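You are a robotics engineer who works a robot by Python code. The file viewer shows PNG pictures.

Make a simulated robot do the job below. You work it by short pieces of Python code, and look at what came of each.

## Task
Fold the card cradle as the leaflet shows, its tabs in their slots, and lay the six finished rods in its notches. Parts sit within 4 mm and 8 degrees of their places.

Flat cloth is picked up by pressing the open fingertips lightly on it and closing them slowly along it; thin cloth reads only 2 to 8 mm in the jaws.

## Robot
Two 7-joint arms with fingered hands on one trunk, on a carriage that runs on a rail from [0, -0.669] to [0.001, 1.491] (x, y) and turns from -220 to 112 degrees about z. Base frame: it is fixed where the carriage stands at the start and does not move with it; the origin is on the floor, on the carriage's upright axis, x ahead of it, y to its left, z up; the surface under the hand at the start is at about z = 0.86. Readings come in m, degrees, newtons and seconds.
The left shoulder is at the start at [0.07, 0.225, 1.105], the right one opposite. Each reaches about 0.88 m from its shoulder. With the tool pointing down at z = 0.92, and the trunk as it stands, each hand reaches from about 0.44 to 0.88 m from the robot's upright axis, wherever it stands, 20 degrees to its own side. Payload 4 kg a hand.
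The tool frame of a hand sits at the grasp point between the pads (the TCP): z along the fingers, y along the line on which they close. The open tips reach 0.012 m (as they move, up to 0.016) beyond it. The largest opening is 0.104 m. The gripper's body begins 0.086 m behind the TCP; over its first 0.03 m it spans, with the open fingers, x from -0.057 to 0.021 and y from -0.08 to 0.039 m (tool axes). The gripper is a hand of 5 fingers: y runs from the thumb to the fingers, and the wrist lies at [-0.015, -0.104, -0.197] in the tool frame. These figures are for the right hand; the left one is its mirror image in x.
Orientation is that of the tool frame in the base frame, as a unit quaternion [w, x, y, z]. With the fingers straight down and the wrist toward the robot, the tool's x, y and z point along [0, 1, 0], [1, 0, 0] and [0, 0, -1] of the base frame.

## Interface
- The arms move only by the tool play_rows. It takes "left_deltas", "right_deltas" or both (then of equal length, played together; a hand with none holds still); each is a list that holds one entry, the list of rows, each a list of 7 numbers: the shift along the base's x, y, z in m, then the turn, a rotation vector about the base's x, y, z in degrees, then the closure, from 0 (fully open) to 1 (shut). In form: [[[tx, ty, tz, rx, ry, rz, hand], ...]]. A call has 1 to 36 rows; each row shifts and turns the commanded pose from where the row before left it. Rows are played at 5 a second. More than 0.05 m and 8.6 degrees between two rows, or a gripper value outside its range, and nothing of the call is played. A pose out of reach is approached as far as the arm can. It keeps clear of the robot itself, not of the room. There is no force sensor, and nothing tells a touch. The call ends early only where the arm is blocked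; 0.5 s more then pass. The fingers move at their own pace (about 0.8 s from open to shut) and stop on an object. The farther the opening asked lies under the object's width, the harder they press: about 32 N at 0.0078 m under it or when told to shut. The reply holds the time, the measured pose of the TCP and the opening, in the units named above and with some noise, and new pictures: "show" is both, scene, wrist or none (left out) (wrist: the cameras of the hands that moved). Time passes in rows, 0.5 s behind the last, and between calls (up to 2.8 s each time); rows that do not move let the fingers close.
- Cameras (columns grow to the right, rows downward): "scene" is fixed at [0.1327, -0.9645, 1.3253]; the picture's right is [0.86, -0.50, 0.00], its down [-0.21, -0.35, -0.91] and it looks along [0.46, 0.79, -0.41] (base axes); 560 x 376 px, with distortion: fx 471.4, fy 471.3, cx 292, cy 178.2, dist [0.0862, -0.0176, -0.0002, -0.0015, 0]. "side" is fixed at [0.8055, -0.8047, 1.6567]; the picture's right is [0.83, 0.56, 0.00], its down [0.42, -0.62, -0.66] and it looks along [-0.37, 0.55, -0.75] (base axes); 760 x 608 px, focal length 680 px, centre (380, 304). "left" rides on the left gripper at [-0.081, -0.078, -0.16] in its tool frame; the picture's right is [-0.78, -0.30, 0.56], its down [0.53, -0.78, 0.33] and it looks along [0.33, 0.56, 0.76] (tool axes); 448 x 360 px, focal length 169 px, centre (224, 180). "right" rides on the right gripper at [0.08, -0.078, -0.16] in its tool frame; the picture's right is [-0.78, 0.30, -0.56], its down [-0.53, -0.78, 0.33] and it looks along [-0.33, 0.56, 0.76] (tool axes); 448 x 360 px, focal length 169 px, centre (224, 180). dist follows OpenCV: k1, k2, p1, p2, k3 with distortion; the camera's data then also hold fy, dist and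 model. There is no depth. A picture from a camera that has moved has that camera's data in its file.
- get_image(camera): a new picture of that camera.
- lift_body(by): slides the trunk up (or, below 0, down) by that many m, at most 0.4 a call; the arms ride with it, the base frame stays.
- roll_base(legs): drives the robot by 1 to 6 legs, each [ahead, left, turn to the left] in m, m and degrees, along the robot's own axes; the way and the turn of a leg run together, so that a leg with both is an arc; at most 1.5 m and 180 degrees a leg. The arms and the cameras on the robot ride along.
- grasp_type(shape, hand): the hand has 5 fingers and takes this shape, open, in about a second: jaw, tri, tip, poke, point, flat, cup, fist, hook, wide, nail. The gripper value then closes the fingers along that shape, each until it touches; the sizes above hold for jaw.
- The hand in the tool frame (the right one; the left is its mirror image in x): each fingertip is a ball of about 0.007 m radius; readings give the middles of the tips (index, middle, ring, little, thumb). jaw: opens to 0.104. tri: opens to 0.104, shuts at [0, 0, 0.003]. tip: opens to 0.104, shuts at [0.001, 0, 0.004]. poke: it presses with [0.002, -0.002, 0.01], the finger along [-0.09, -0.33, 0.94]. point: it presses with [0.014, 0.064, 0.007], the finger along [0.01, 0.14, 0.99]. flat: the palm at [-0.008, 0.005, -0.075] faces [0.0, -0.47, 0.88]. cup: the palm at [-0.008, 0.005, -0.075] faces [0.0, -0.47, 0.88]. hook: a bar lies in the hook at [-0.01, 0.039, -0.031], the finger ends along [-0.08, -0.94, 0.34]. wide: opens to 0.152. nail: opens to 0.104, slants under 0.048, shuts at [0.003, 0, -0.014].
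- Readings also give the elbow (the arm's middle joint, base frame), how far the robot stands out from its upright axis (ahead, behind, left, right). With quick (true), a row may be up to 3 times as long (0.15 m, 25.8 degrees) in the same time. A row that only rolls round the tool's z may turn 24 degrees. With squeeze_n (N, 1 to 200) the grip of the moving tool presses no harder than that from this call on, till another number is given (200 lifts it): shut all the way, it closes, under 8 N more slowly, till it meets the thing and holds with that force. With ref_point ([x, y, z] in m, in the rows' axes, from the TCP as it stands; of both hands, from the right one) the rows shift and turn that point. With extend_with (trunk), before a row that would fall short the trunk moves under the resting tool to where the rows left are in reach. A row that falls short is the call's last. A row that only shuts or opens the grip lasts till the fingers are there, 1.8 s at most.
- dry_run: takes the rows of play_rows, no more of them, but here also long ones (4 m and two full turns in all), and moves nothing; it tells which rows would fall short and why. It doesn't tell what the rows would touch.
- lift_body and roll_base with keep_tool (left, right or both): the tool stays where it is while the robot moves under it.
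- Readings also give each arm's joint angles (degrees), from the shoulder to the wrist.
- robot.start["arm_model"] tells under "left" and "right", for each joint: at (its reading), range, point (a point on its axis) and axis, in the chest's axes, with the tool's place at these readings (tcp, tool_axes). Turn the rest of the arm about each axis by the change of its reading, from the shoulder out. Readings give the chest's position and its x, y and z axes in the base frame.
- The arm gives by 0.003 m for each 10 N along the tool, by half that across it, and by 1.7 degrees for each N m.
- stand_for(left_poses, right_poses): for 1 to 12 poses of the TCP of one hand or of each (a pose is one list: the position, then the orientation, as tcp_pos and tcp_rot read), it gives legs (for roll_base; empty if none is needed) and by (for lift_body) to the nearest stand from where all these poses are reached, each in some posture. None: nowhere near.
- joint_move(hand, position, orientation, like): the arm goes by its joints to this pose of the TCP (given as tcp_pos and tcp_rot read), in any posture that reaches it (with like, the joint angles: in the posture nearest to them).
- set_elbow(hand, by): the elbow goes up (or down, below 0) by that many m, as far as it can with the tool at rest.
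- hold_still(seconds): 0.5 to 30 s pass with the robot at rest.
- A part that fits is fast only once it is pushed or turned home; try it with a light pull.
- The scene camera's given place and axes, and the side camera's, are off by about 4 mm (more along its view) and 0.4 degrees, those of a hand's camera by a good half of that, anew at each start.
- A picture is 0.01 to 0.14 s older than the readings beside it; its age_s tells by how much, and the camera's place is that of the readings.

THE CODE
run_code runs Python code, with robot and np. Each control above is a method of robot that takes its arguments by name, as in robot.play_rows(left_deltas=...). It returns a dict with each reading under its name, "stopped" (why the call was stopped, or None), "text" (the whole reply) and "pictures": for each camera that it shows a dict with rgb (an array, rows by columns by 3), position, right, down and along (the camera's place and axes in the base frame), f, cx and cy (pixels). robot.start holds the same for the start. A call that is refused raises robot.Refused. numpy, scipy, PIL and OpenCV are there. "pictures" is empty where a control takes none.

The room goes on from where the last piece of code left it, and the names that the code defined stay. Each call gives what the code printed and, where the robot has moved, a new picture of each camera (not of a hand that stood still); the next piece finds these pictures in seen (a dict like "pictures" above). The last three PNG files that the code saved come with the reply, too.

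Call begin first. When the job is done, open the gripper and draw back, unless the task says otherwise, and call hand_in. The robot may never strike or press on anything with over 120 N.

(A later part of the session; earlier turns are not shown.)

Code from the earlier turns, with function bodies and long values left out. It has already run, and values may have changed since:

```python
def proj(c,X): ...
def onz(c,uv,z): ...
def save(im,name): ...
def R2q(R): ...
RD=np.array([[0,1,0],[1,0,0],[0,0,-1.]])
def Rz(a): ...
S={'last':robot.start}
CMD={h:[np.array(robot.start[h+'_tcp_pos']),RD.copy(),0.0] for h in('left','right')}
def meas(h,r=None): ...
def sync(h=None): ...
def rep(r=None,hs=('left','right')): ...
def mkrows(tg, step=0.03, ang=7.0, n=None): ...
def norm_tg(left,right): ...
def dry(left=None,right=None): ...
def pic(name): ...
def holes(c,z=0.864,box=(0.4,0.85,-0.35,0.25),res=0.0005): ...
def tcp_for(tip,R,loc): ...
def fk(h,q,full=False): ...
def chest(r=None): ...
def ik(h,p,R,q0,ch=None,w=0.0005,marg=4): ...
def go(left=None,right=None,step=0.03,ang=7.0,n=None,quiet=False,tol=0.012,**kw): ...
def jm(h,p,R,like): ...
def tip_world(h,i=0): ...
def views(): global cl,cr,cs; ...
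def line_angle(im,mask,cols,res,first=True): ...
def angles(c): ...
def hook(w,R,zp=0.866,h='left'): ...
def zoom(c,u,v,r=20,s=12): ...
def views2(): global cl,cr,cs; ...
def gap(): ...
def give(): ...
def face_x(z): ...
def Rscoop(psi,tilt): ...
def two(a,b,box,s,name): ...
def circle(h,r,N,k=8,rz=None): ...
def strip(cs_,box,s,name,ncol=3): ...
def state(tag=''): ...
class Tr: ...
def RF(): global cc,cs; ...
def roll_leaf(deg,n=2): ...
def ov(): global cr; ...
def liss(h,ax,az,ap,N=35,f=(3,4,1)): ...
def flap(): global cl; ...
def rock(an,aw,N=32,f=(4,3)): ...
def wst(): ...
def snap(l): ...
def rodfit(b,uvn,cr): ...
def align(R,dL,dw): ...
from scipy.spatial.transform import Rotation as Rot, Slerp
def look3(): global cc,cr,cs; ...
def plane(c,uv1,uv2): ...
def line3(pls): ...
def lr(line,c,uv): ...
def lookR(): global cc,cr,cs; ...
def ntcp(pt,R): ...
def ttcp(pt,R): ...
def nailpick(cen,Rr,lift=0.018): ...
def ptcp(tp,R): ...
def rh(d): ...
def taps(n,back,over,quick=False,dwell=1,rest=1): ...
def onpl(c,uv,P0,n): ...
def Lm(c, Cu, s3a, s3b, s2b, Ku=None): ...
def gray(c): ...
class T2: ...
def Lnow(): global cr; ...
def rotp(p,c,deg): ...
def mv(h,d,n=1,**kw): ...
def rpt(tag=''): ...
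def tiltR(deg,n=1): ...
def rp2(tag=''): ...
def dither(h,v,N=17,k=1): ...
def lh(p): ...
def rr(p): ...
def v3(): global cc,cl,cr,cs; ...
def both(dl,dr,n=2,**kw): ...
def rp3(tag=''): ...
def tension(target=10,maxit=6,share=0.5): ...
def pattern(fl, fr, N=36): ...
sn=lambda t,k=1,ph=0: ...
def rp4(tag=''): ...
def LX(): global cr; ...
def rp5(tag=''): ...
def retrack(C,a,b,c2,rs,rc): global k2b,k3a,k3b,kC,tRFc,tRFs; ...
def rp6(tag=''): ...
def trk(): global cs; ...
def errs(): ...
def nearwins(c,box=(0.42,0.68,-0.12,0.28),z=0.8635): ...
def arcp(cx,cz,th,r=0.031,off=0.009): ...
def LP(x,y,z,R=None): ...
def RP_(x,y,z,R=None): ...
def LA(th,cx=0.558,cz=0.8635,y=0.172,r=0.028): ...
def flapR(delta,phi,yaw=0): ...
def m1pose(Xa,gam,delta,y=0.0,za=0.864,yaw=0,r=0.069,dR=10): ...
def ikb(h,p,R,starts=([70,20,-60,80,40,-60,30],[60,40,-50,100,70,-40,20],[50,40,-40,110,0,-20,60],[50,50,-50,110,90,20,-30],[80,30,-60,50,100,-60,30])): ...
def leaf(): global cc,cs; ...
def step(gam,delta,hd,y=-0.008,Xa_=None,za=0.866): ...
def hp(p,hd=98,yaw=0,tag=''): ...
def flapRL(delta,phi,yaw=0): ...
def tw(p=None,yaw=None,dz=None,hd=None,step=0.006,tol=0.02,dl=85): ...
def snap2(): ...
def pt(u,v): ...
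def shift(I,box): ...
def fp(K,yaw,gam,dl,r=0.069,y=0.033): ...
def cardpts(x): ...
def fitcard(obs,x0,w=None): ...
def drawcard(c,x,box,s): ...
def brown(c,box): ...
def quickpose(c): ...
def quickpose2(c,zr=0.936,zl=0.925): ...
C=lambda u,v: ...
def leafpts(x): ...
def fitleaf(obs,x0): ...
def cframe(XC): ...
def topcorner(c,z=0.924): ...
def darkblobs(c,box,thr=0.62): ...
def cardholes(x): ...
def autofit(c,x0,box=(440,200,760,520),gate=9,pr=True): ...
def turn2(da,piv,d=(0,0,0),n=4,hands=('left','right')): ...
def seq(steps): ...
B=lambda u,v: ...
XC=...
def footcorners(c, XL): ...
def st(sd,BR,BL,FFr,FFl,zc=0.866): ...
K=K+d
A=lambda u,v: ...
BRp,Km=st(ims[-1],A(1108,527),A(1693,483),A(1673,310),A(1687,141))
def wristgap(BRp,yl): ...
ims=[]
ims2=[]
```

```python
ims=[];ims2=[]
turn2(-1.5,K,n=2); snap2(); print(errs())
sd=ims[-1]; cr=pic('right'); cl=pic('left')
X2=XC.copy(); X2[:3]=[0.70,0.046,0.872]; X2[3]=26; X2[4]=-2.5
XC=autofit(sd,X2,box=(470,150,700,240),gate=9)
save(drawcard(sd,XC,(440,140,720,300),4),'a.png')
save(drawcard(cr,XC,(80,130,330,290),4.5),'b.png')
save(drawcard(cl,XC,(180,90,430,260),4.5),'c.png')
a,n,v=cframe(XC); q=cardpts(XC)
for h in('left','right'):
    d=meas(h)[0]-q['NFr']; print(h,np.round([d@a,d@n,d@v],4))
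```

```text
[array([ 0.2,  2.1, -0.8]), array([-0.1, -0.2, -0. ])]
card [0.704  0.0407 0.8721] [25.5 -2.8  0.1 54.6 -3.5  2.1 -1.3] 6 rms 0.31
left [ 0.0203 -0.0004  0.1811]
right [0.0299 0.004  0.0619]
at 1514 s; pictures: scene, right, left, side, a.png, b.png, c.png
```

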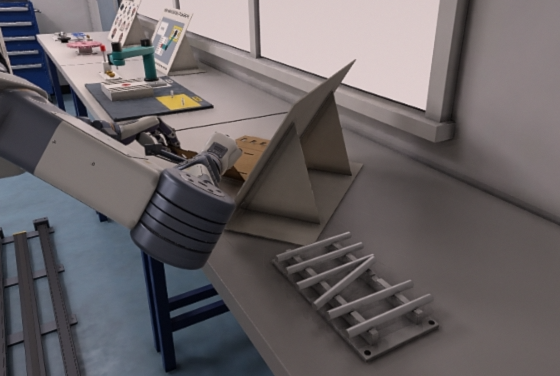

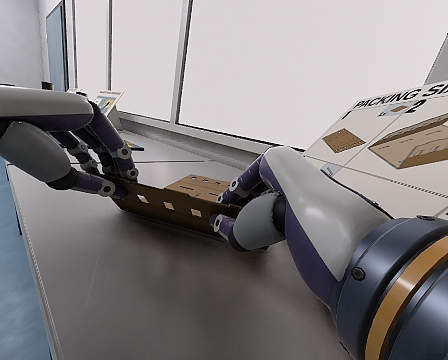

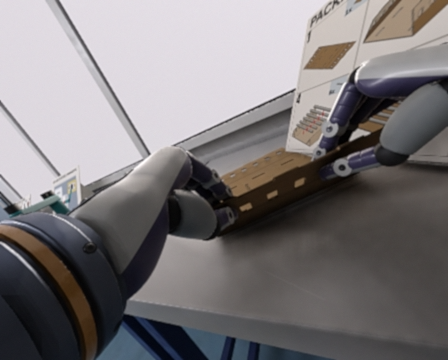

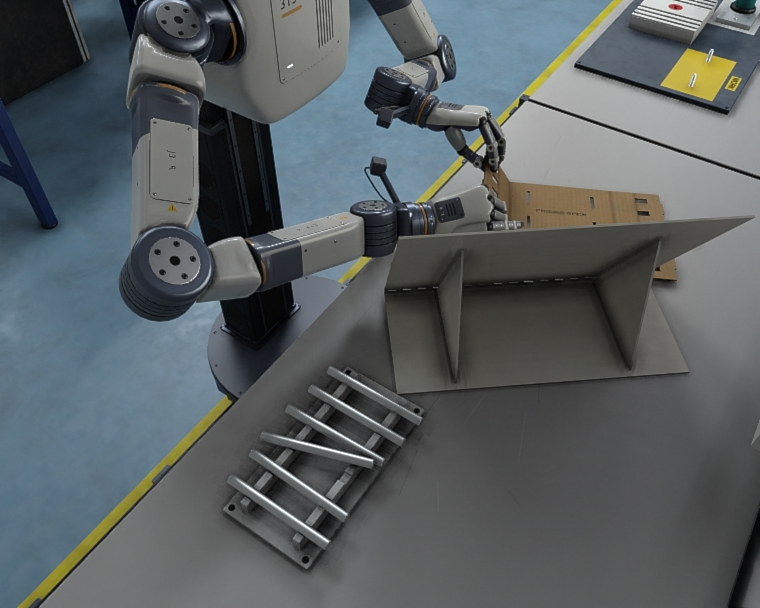

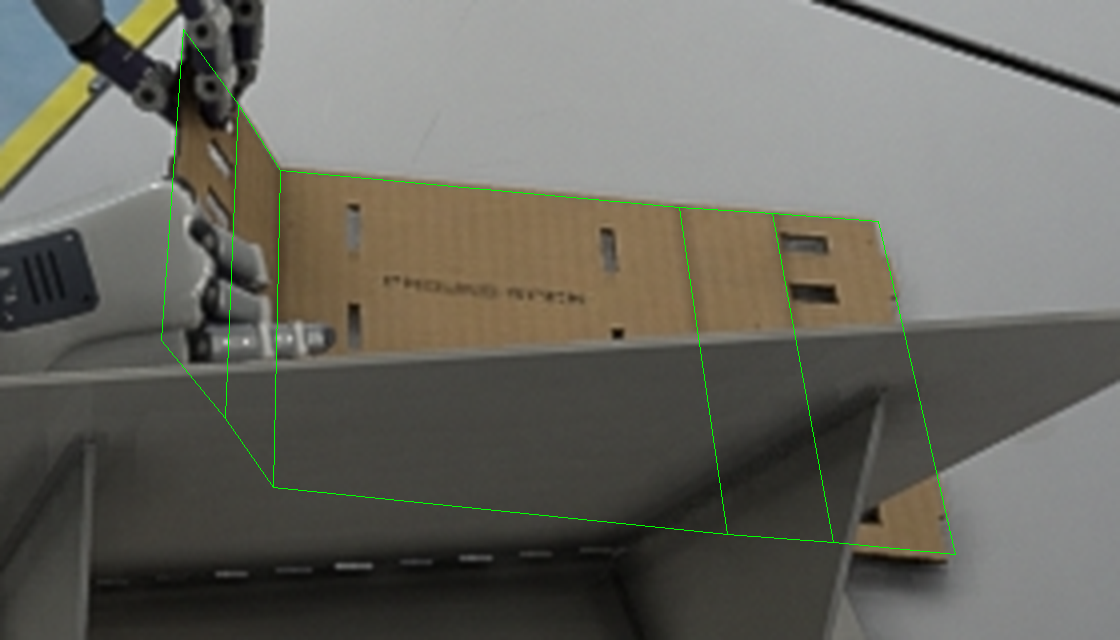

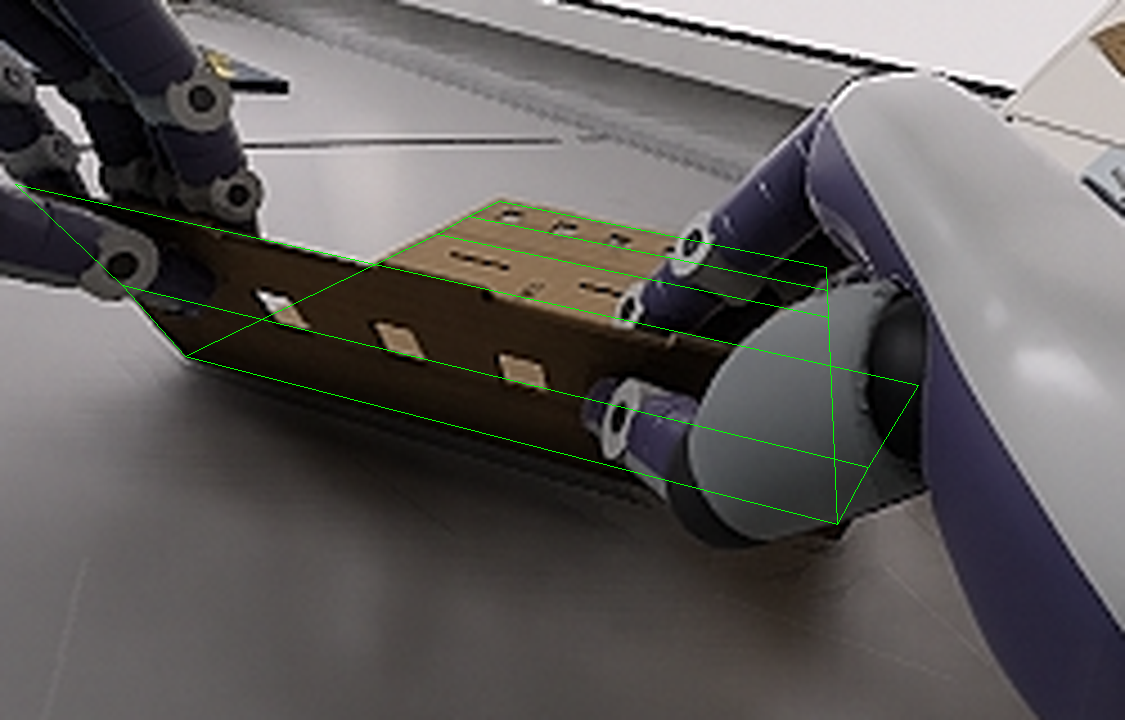

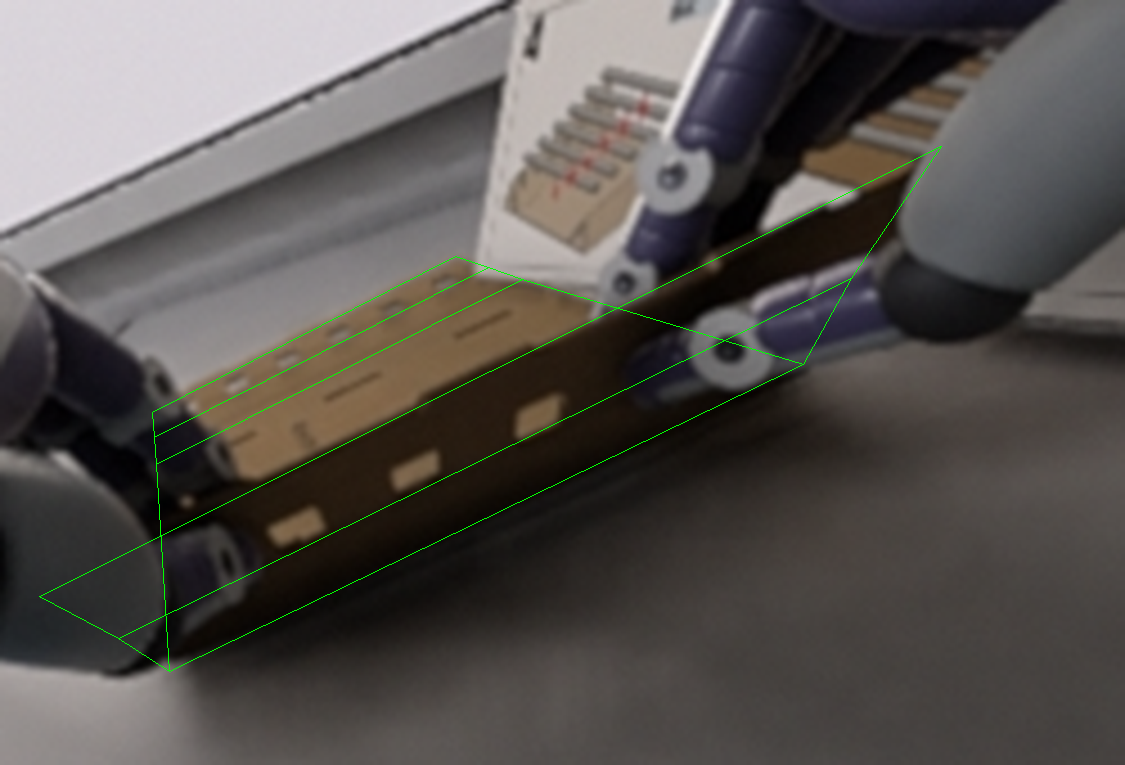

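```python
w={'left':[],'right':[]}
for s in np.linspace(0,1,8)[1:]:
    for h,da in(('left',-8),('right',-20)):
        p,R,g=CMD[h]; w[h].append((p,Rot.from_rotvec(np.radians(da*s)*n).as_matrix()@R,g))
go(**w,step=0.05,ang=8,quiet=True,tol=0.02); snap2()
print(errs(),S['last']['left_gripper_width'],S['last']['right_gripper_width'],S['last']['right_fingertips'],wristgap(BRp,-50.3))
for i in range(2):
    turn2(4.5,K,n=4); snap2(); print(errs(),S['last']['left_gripper_width'],S['last']['right_gripper_width'],S['last']['right_elbow'],S['last']['left_elbow'],wristgap(BRp,-50.3))
strip(ims,(300,130,760,450),1.6,'a.png',2)
```

```text
[array([0.8, 2.3, 0.2]), array([0.6, 0.3, 3.2])] 0.0001 0.0 [[0.0061, -0.0023, 0.0034], [-0.0118, -0.0022, 0.0049], [-0.0273, -0.0006, -0.0005], [-0.0435, 0.0401, -0.0109], [0.0011, -0.013, 0.0018]] [('wrist', 0.15), ('palm', 0.106), ('little', 0.093)]
[array([ 0.9,  3.8, -0.8]), array([-0.4, -0.2,  2.4])] 0.0001 0.0 [0.2929, -0.4676, 1.0947] [0.1261, 0.38, 0.889] [('wrist', 0.124), ('palm', 0.087), ('little', 0.083)]
[array([ 1.2,  2.7, -0.6]), array([ 0.9, -0.2,  0.7])] 0.0 0.0 [0.2807, -0.4823, 1.1025] [0.1287, 0.3377, 0.8651] [('wrist', 0.097), ('palm', 0.066), ('little', 0.07)]
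at 1519 s; pictures: scene, right, left, side, a.png
```

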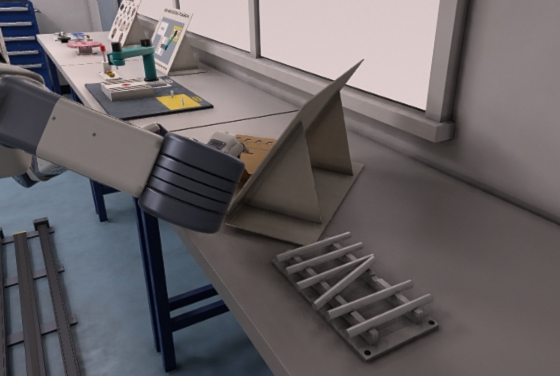

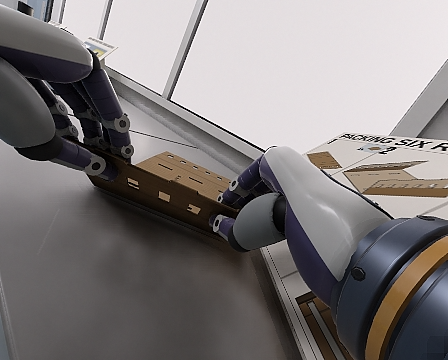

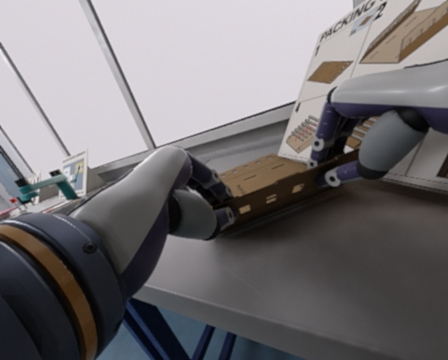

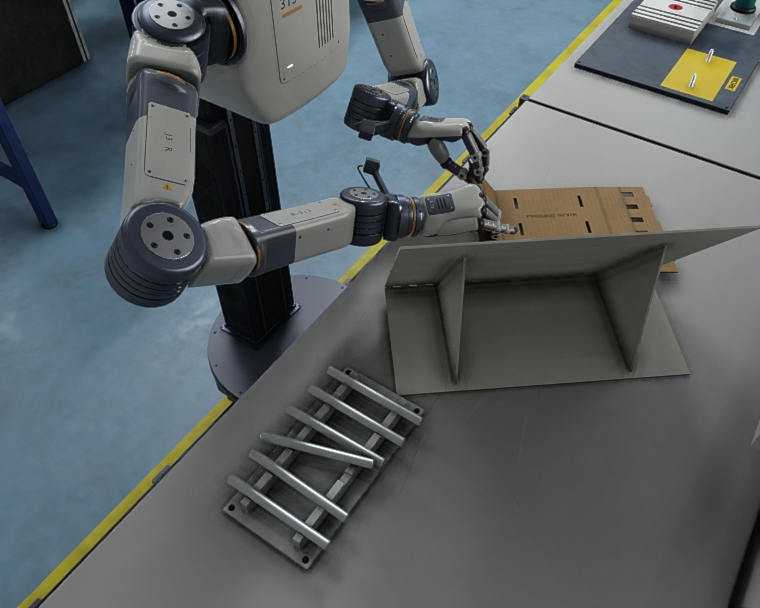

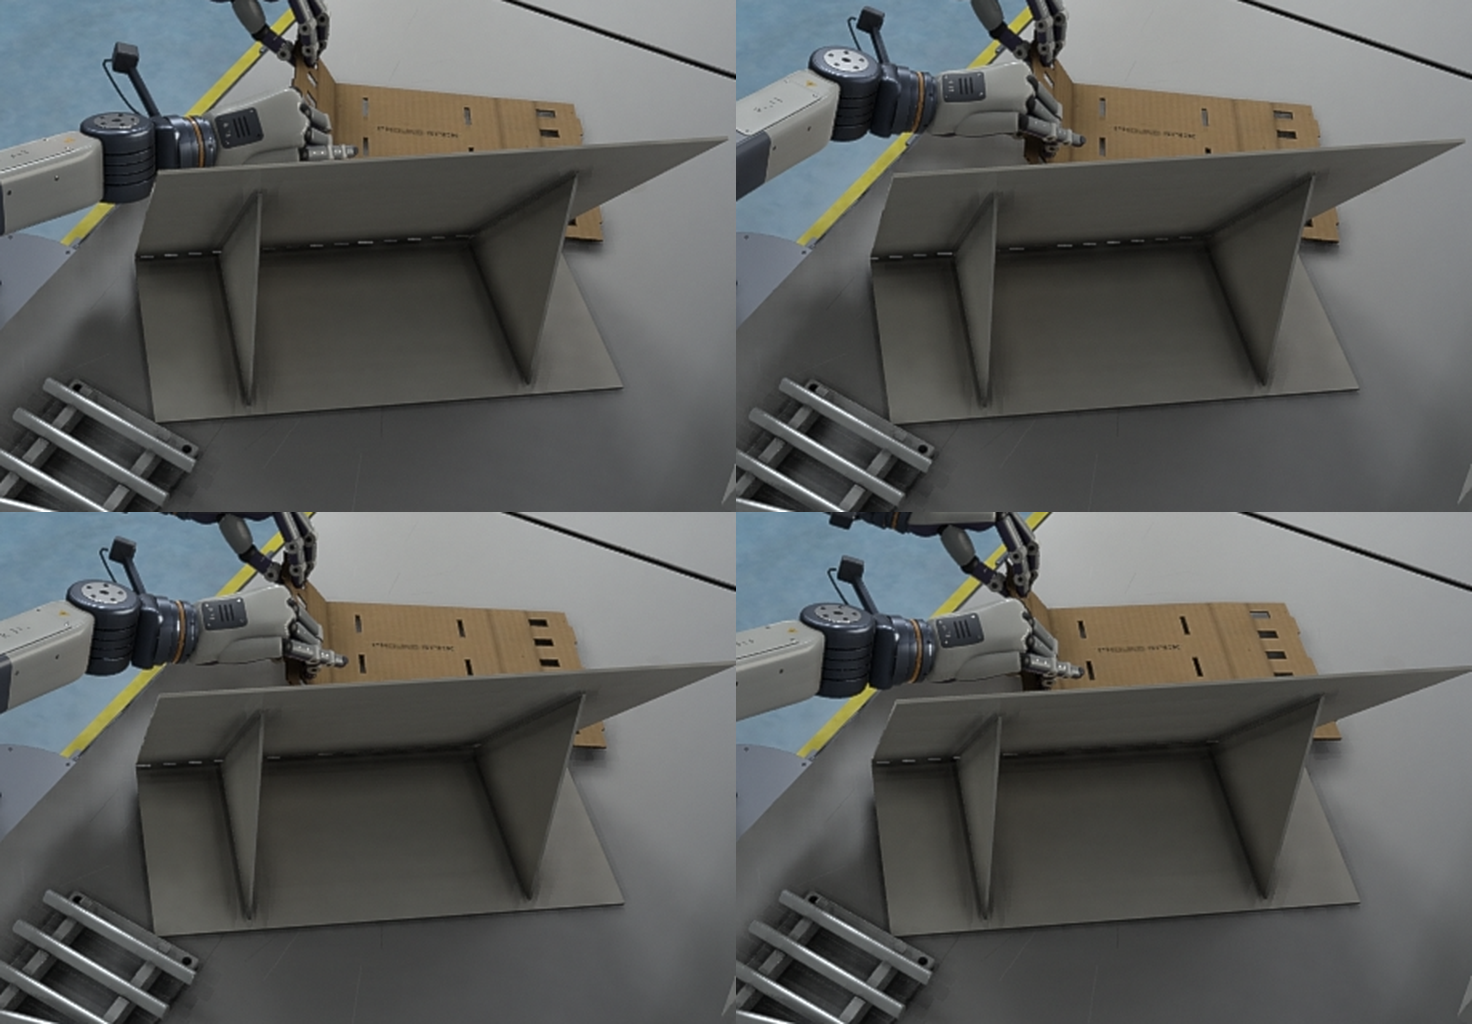

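```python
ims=[];ims2=[];imsl=[]
for i in range(2):
    turn2(3,K,n=3); snap2(); imsl.append(pic('left')); print(errs(),S['last']['left_gripper_width'],S['last']['right_gripper_width'],S['last']['right_elbow'],S['last']['left_elbow'],wristgap(BRp,-50.3))
strip(ims,(300,130,760,450),2,'a.png',2)
strip(imsl,(200,90,448,260),3.5,'b.png',2)
```

```text
[array([1.1, 4.4, 0.8]), array([-0.3,  0.3, -0. ])] 0.0 0.0 [0.2661, -0.4931, 1.1023] [0.1293, 0.3068, 0.8625] [('wrist', 0.08), ('palm', 0.054), ('little', 0.062)]
[array([ 0.8,  2.8, -0.8]), array([-0.1, -0.7, -0. ])] 0.0 0.0 [0.2545, -0.4983, 1.0942] [0.1381, 0.2795, 0.8525] [('wrist', 0.062), ('palm', 0.04), ('little', 0.051)]
at 1523 s; pictures: scene, right, left, side, a.png, b.png
```

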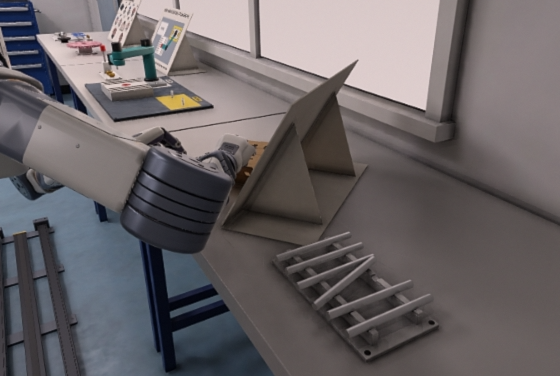

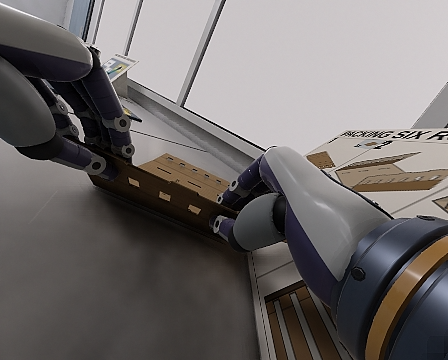

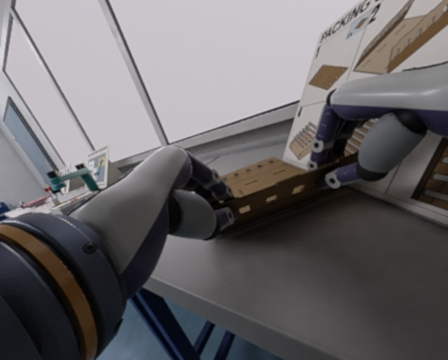

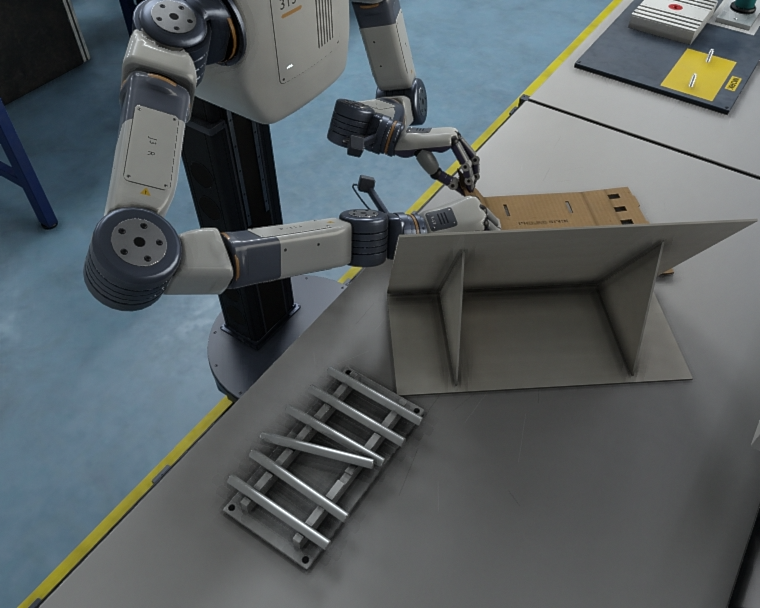

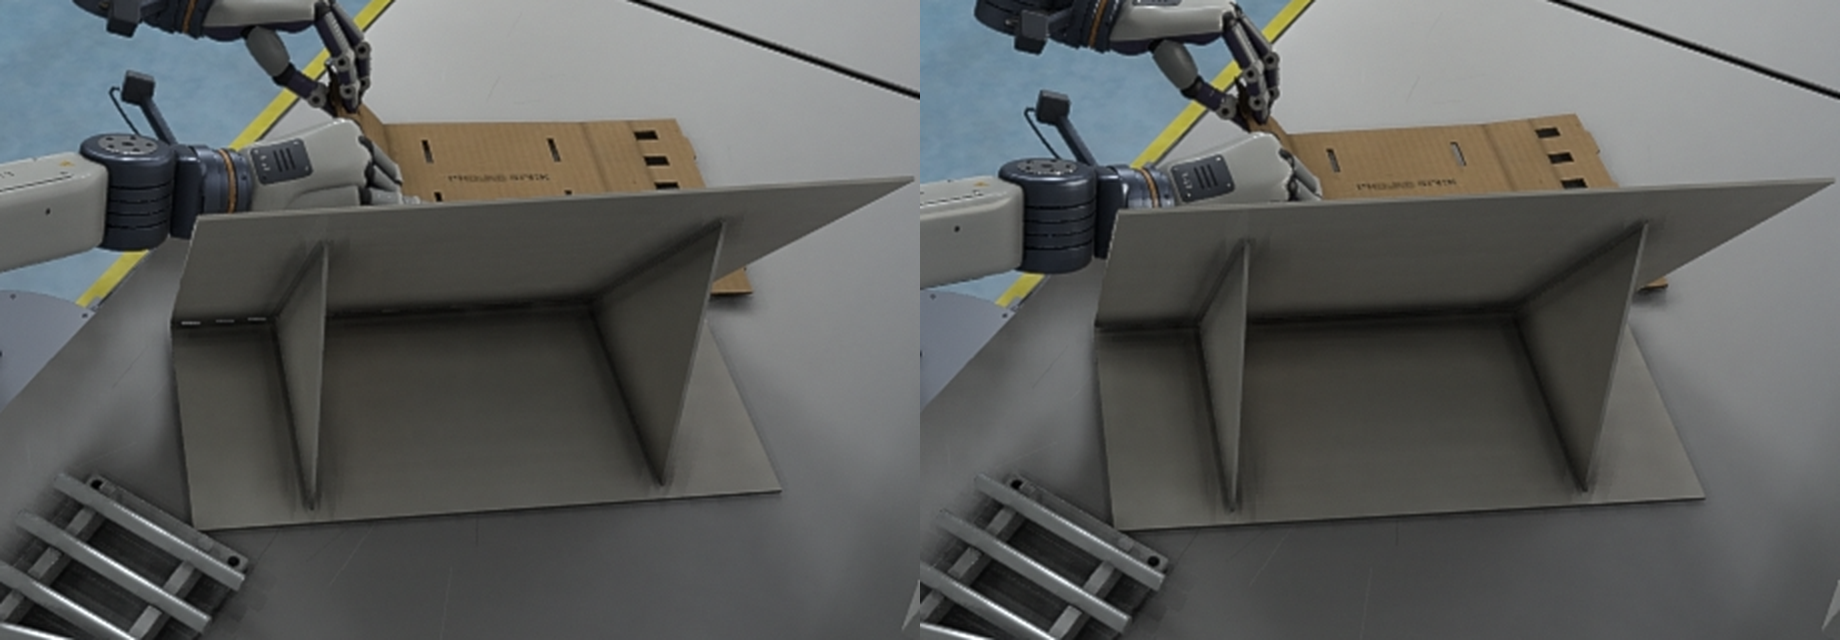

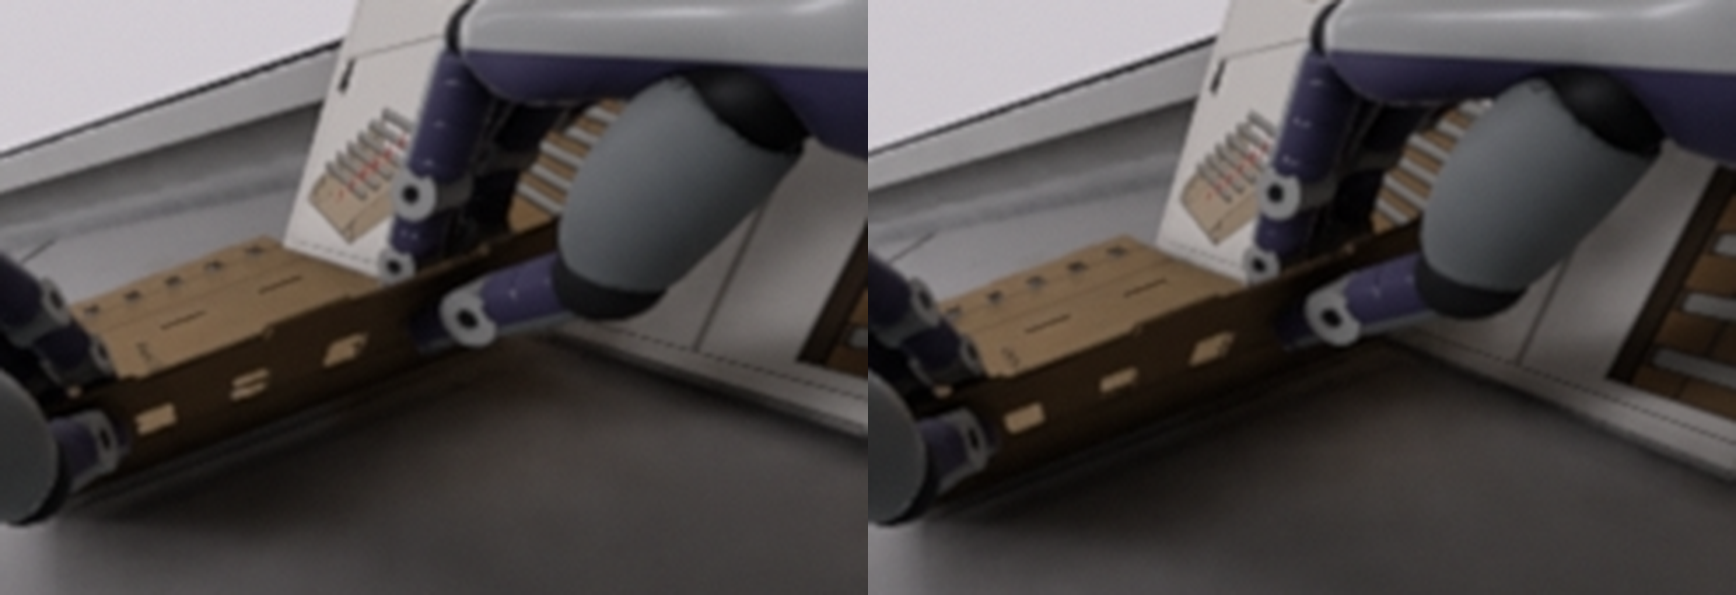

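```python
ims=[ims[-1]];ims2=[];imsl=[]
for i in range(2):
    turn2(0,K,d=(0.002,0.02,0),n=3); snap2(); imsl.append(pic('left')); print(errs())
strip(ims,(300,130,760,450),1.3,'a.png',3)
strip(imsl,(200,90,448,260),3.5,'b.png',2)
```

```text
[array([2.1, 3.1, 0.3]), array([ 1.4, -0.2,  1.4])]
[array([1.5, 3.8, 0.2]), array([0.7, 1.8, 0.1])]
at 1525 s; pictures: scene, right, left, side, a.png, b.png
```

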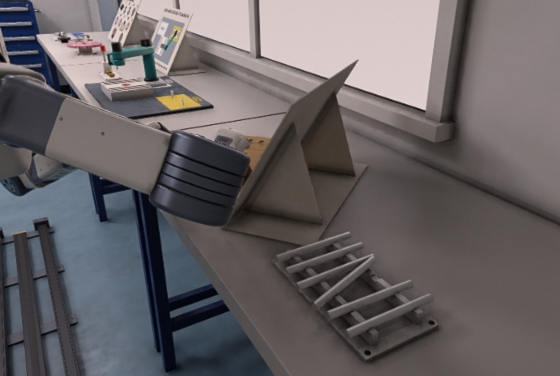

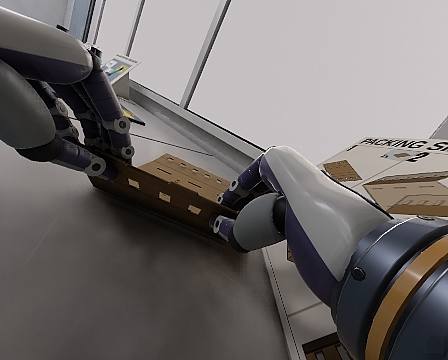

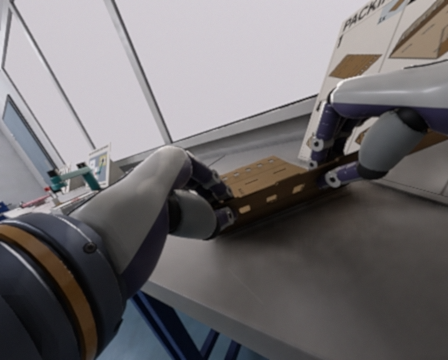

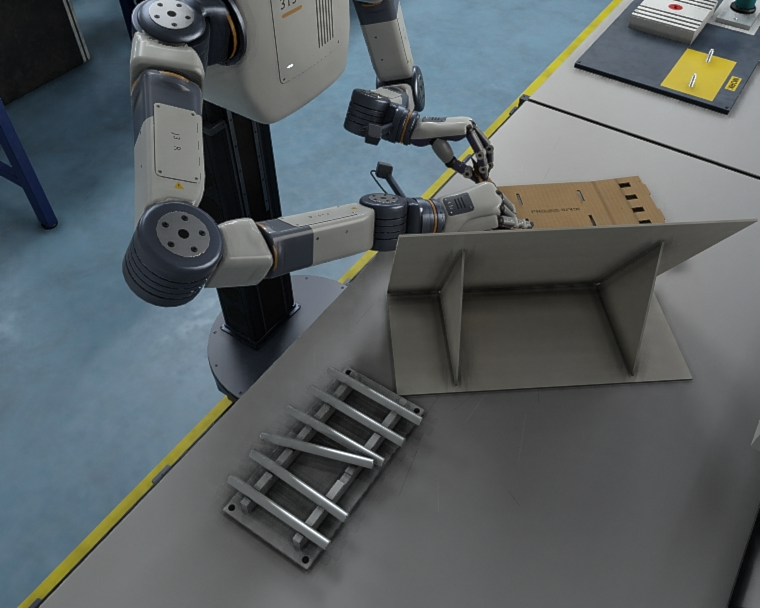

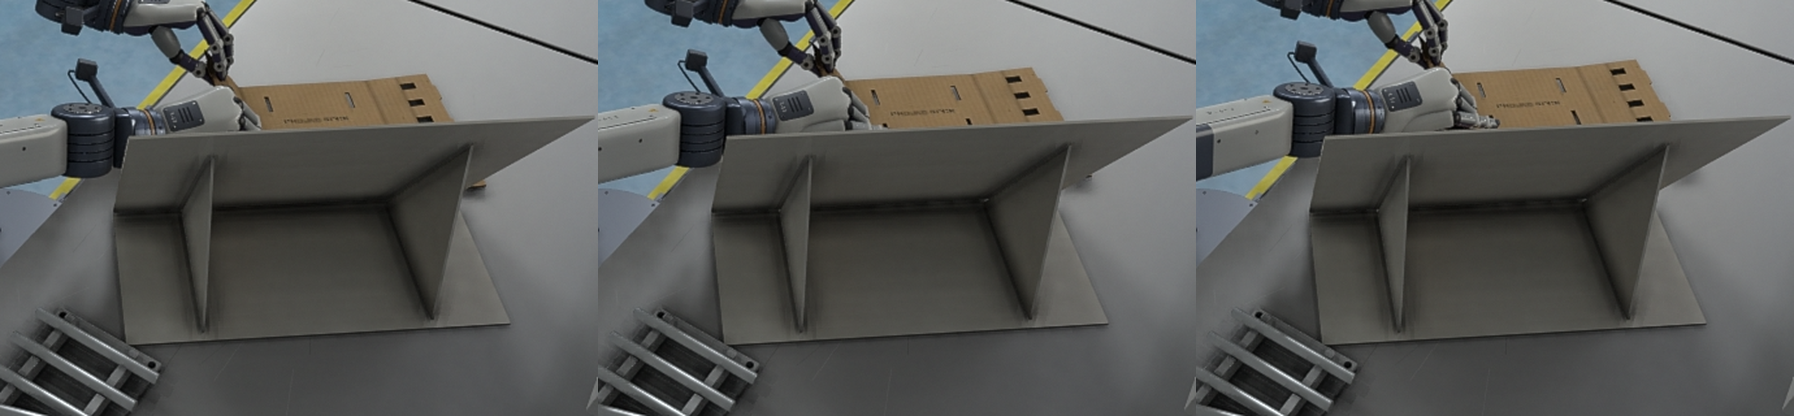

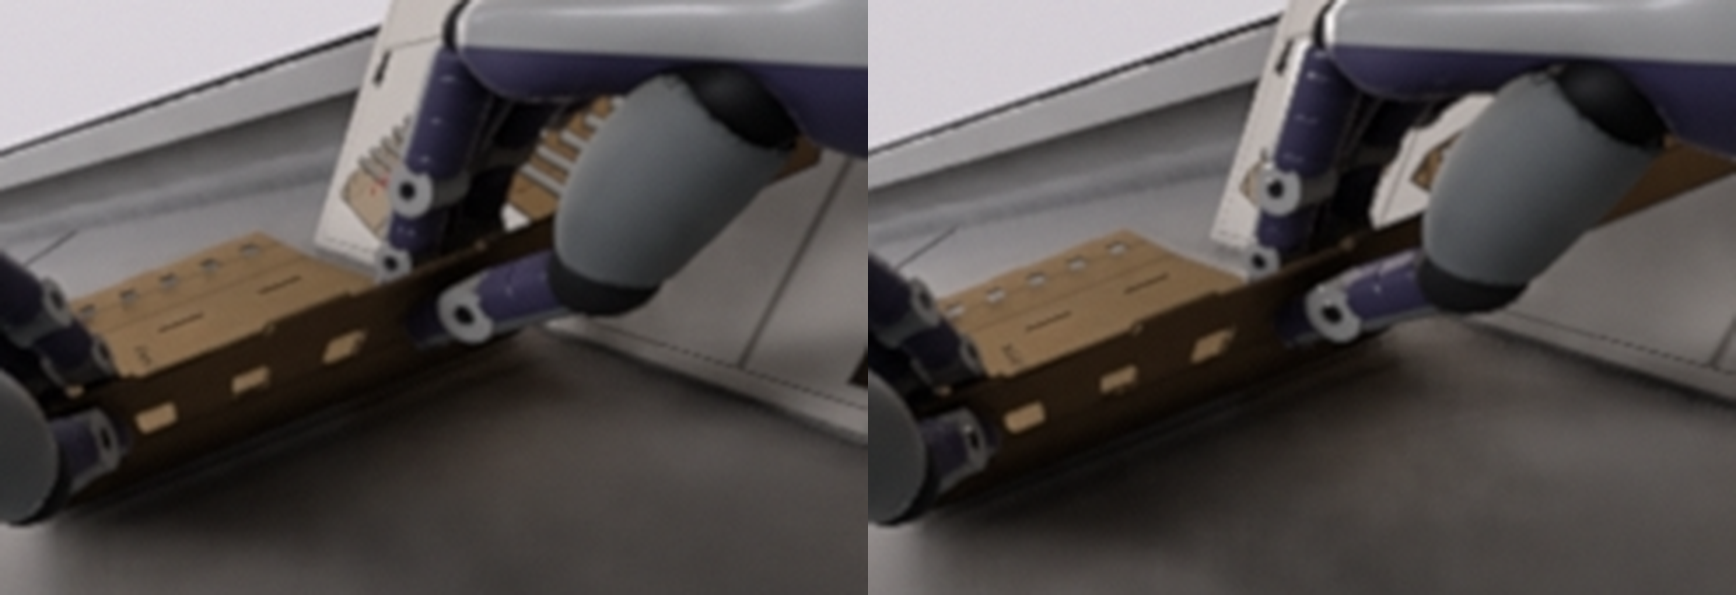

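```python
sd=ims[-1]
print('seam',onz(sd,(600,125),0.86),onz(sd,(740,172),0.86))
X2=XC.copy(); X2[:3]=[0.70,0.086,0.868]; X2[3]=40.5; X2[4]=-1.5
XC=autofit(sd,X2,box=(490,150,700,235),gate=12)
save(drawcard(sd,XC,(440,140,720,300),4),'a.png')
ims=[];ims2=[]
K=XC[:3].copy(); d=np.array([0.01,0.135-K[1],0]); turn2(-8,K,d=d,n=5); K=K+d; snap2(); print(errs(),S['last']['left_elbow'],S['last']['right_elbow'])
d=np.array([0.02,0,0]); turn2(-17,K,d=d,n=8); K=K+d; snap2(); print(errs(),S['last']['left_elbow'],S['last']['right_elbow'])
```

```text
seam [0.51444874 0.43194579 0.86      ] [0.79217898 0.43298189 0.86      ]
card [0.7084 0.0797 0.8679] [38.4 -2.3 -0.7 54.6 -3.5  5.  -0.6] 6 rms 0.4
[array([1. , 1.3, 0.3]), array([1.5, 0.9, 1.3])] [0.0937, 0.4464, 0.9304] [0.3528, -0.3852, 1.0908]
[array([ 0.8,  1.3, -1. ]), array([-0.2,  0.1,  1. ])] [0.0847, 0.5459, 1.0835] [0.3815, -0.2857, 1.0573]
at 1528 s; pictures: scene, right, left, side, a.png
```

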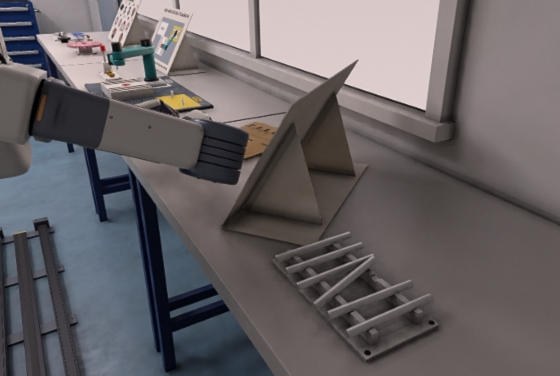

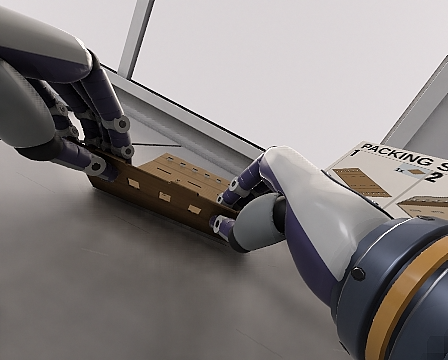

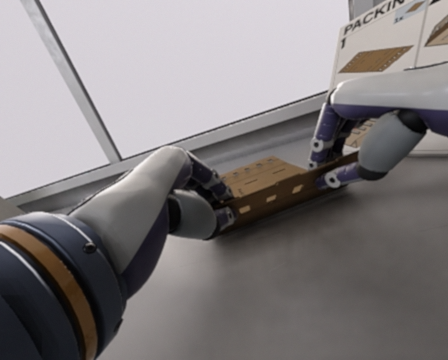

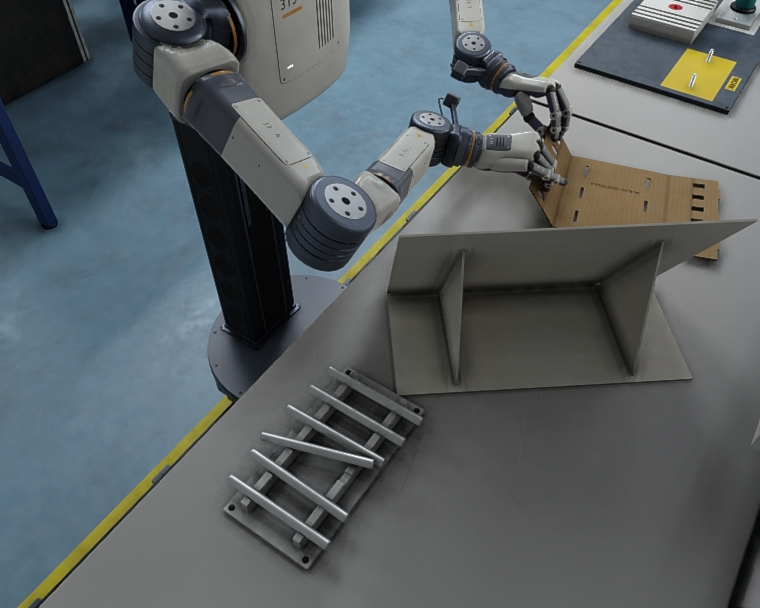

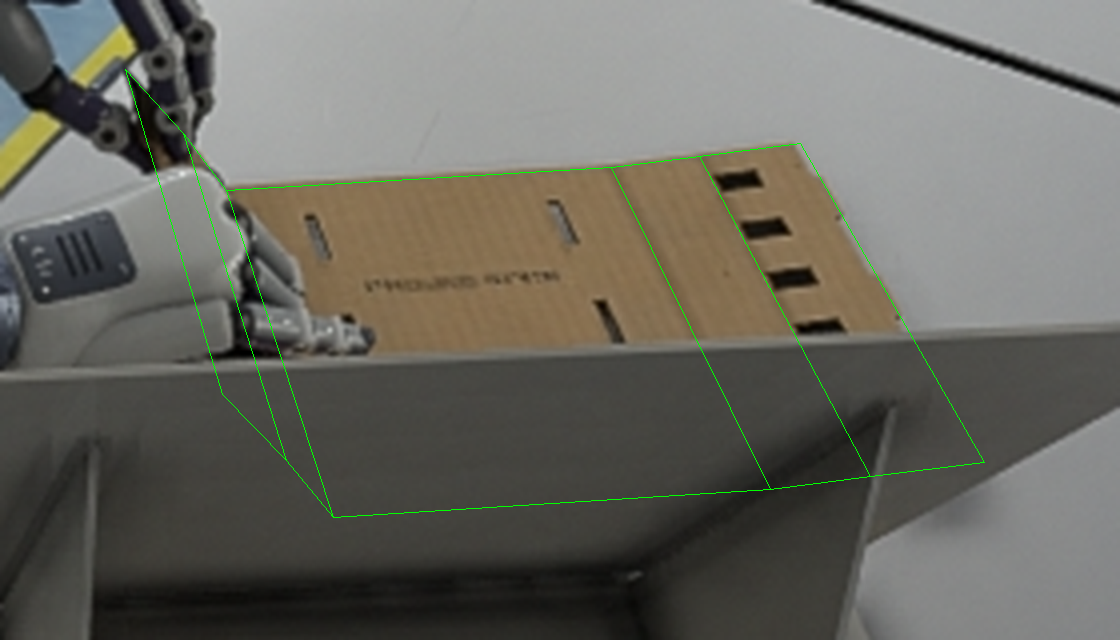

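```python
pl,Rl,_=CMD['left']; pr_,Rr,_=CMD['right']
go(left=(pl,Rl,0.85),right=(pr_,Rr,0.85),n=2,quiet=True); go(left=(pl,Rl,0.5),right=(pr_,Rr,0.5),n=4,quiet=True)
go(left=(pl-0.06*Rl[:,2],Rl,0.5),right=(pr_-0.06*Rr[:,2],Rr,0.5),n=4)
go(left=(pl-0.06*Rl[:,2]+np.array([0.04,0.06,0.12]),Rl,0.5),right=(pr_-0.06*Rr[:,2]+np.array([0,-0.02,0.10]),Rr,0.5),n=6)
```

```text
left p [0.4397 0.2737 0.9614] err mm [2.3 4.1 0.6] rot err [-0.1  0.   0.1] w 0.0522 q [-7.0, 91.8, -37.2, 143.8, -42.3, -54.4, 134.6] elb [0.0846, 0.5627, 1.1799]
right p [0.4865 0.1173 0.964 ] err mm [ 1.2 -0.5  1.3] rot err [0.2 0.2 0.2] w 0.0512 q [71.2, 17.3, -101.7, 120.7, -14.1, -78.4, 104.4] elb [0.3819, -0.3053, 1.0747]
t 1534.5 stopped None chest [0.0005, 0.0007, 1.1845]
STOPPED time_s: 1535.4
left_tcp_pos: [0.4473, 0.2833, 0.9797]
left_tcp_rot: [0.364, 0.624, 0.681, 0.122]
left_gripper_width: 0.0522
left_shape: jaw
left_fingertips: [[-0.0064, 0.0314, 0.0047], [0.011, 0.0327, 0.0034], [0.0269, 0.0335, -0.0002], [0.0434, 0.0357, -0.0123], [-0.0005, -0.0348, 0.0029]]
left_joint angles: [-5.1, 97.5, -36.2, 143.9, -40.0, -53.0, 139.1]
left_elbow: [0.0892, 0.5633, 1.2132]
left hand out of reach, approached as far as the arm can: row 2 (row 2: joint 4 at its end (1 is at the shoulder); short by 0.023 m and 0.0 degrees)
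right_tcp_pos: [0.4853, 0.111, 0.9976]
right_tcp_rot: [0.114, 0.53, 0.765, 0.347]
right_gripper_width: 0.0512
right_shape: jaw
right_fingertips: [[0.0061, 0.0328, 0.0044], [-0.0121, 0.0327, 0.0042], [-0.0271, 0.0336, 0.0015], [-0.0431, 0.0351, -0.0125], [0.0001, -0.0334, 0.0029]]
right_joint angles: [74.6, 18.4, -98.9, 124.2, -9.2, -79.9, 102.4]
right_elbow: [0.3868, -0.3158, 1.0923]
left joints allow a turn about the tool's z of: [150.0, 0.0]
right joints allow a turn about the tool's z of: [60.0, -210.0]
trunk travel left (down, up): [-0.68, 0.26]
robot x, y, heading: [0.0016, 0.0008, -0.1]
stands out: [0.535, 0.228, 1.711, 0.889]
chest position: [0.0002, 0.0006, 1.1844]
chest axes: [[1.0, -0.0016, -0.0001], [0.0016, 1.0, -0.0002], [0.0001, 0.0002, 1.0]]
Traceback (most recent call last):
  File "code282", line 4, in <module>
    go(left=(pl-0.06*Rl[:,2]+np.array([0.04,0.06,0.12]),Rl,0.5),right=(pr_-0.06*Rr[:,2]+np.array([0,-0.02,0.10]),Rr,0.5),n=6)
    ~~^^^^^^^^^^^^^^^^^^^^^^^^^^^^^^^^^^^^^^^^^^^^^^^^^^^^^^^^^^^^^^^^^^^^^^^^^^^^^^^^^^^^^^^^^^^^^^^^^^^^^^^^^^^^^^^^^^^^^^^
  File "code11", line 13, in go
    raise RuntimeError('stopped')
RuntimeError: stopped
at 1535 s; pictures: scene, right, left, side
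```

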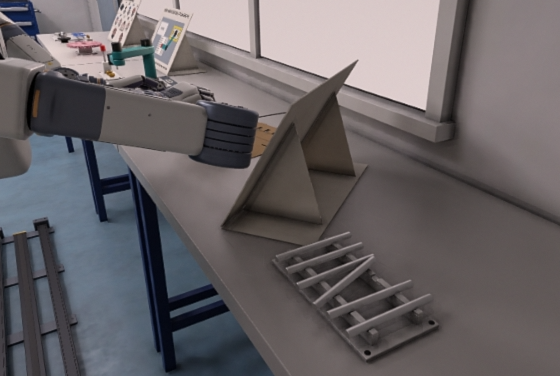

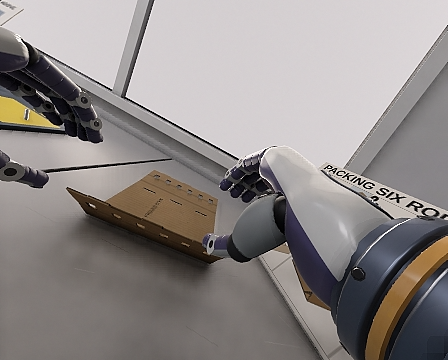

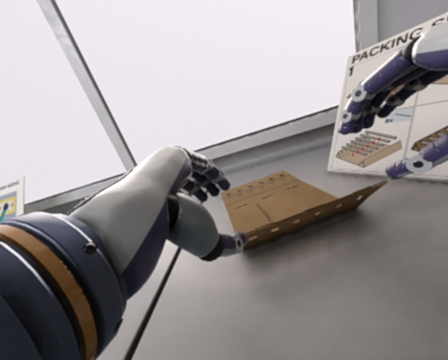

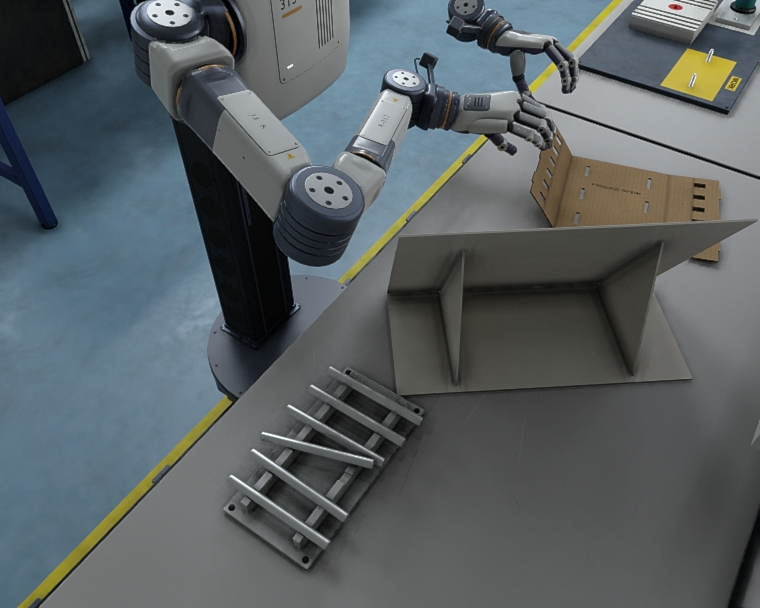

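```python
sync()
go(left=(np.array([0.58,0.40,1.10]),Rz(-10)@RD,0.5),step=0.04,ang=8)
sd=pic('side')
b1,b2=onz(sd,(397.5,393.5),0.863),onz(sd,(692.5,378.5),0.863); yl=np.degrees(np.arctan2(-(b2-b1)[0],(b2-b1)[1]))
RFc=b1-Rz(yl)@np.array([0.19,0,0]); RFc[2]=0.865; print(b1,b2,yl,RFc,proj(sd,RFc))
ue=np.array([0.5,0,0.866]); nbk=np.array([0.866,0,-0.5]); de=np.array([0,1.,0])
def lgrip(RF_,yaw,tilt=15,back=0.0):
    t=np.radians(tilt); tz=np.cos(t)*de-np.sin(t)*ue
    R=Rz(yaw)@np.c_[np.cross(nbk,tz),nbk,tz]
    return np.array(RF_)+Rz(yaw)@(0.115*ue+0.025*de+0.002*nbk-back*tz),R
RF0=np.array([0.733,-0.425,0.865]); yaw0=-4.4
poses=[lgrip(RFc,yl,back=0.06),lgrip(RFc,yl),lgrip(RF0,yaw0),lgrip(RF0,yaw0,back=0.06)]
for p,R in poses: print(np.round(p,3),np.round(p+R@np.array([-0.015,-0.104,-0.197]),3))
r=robot.stand_for(right_poses=[[float(x) for x in p]+R2q(R) for p,R in poses]); print(r['text'])
```

```text
left p [0.5798 0.3992 1.0995] err mm [-0.2 -0.8 -0.5] rot err [-0.2  0.  -0.1] w 0.0519 q [-21.9, 146.6, -5.9, 95.7, -14.8, 24.7, 154.0] elb [0.1944, 0.4149, 1.4417]
t 1537.3 stopped None chest [0.0003, 0.0005, 1.185]
[ 0.52820765 -0.34813971  0.863     ] [ 0.8621072  -0.09318118  0.863     ] -52.635423190437926 [ 0.41289958 -0.19712962  0.865     ] [388.18220135 292.16407347]
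[ 0.427 -0.27   0.977] [ 0.229 -0.331  1.061]
[ 0.469 -0.229  0.964] [ 0.271 -0.29   1.047]
[ 0.794 -0.405  0.964] [ 0.707 -0.593  1.047]
[ 0.797 -0.463  0.977] [ 0.711 -0.651  1.061]
legs: [[0.0003, -0.3742, 0.0], [0.0, 0.0, 30.0]]
by: 0.0
at 1537 s; pictures: scene, left, side
```

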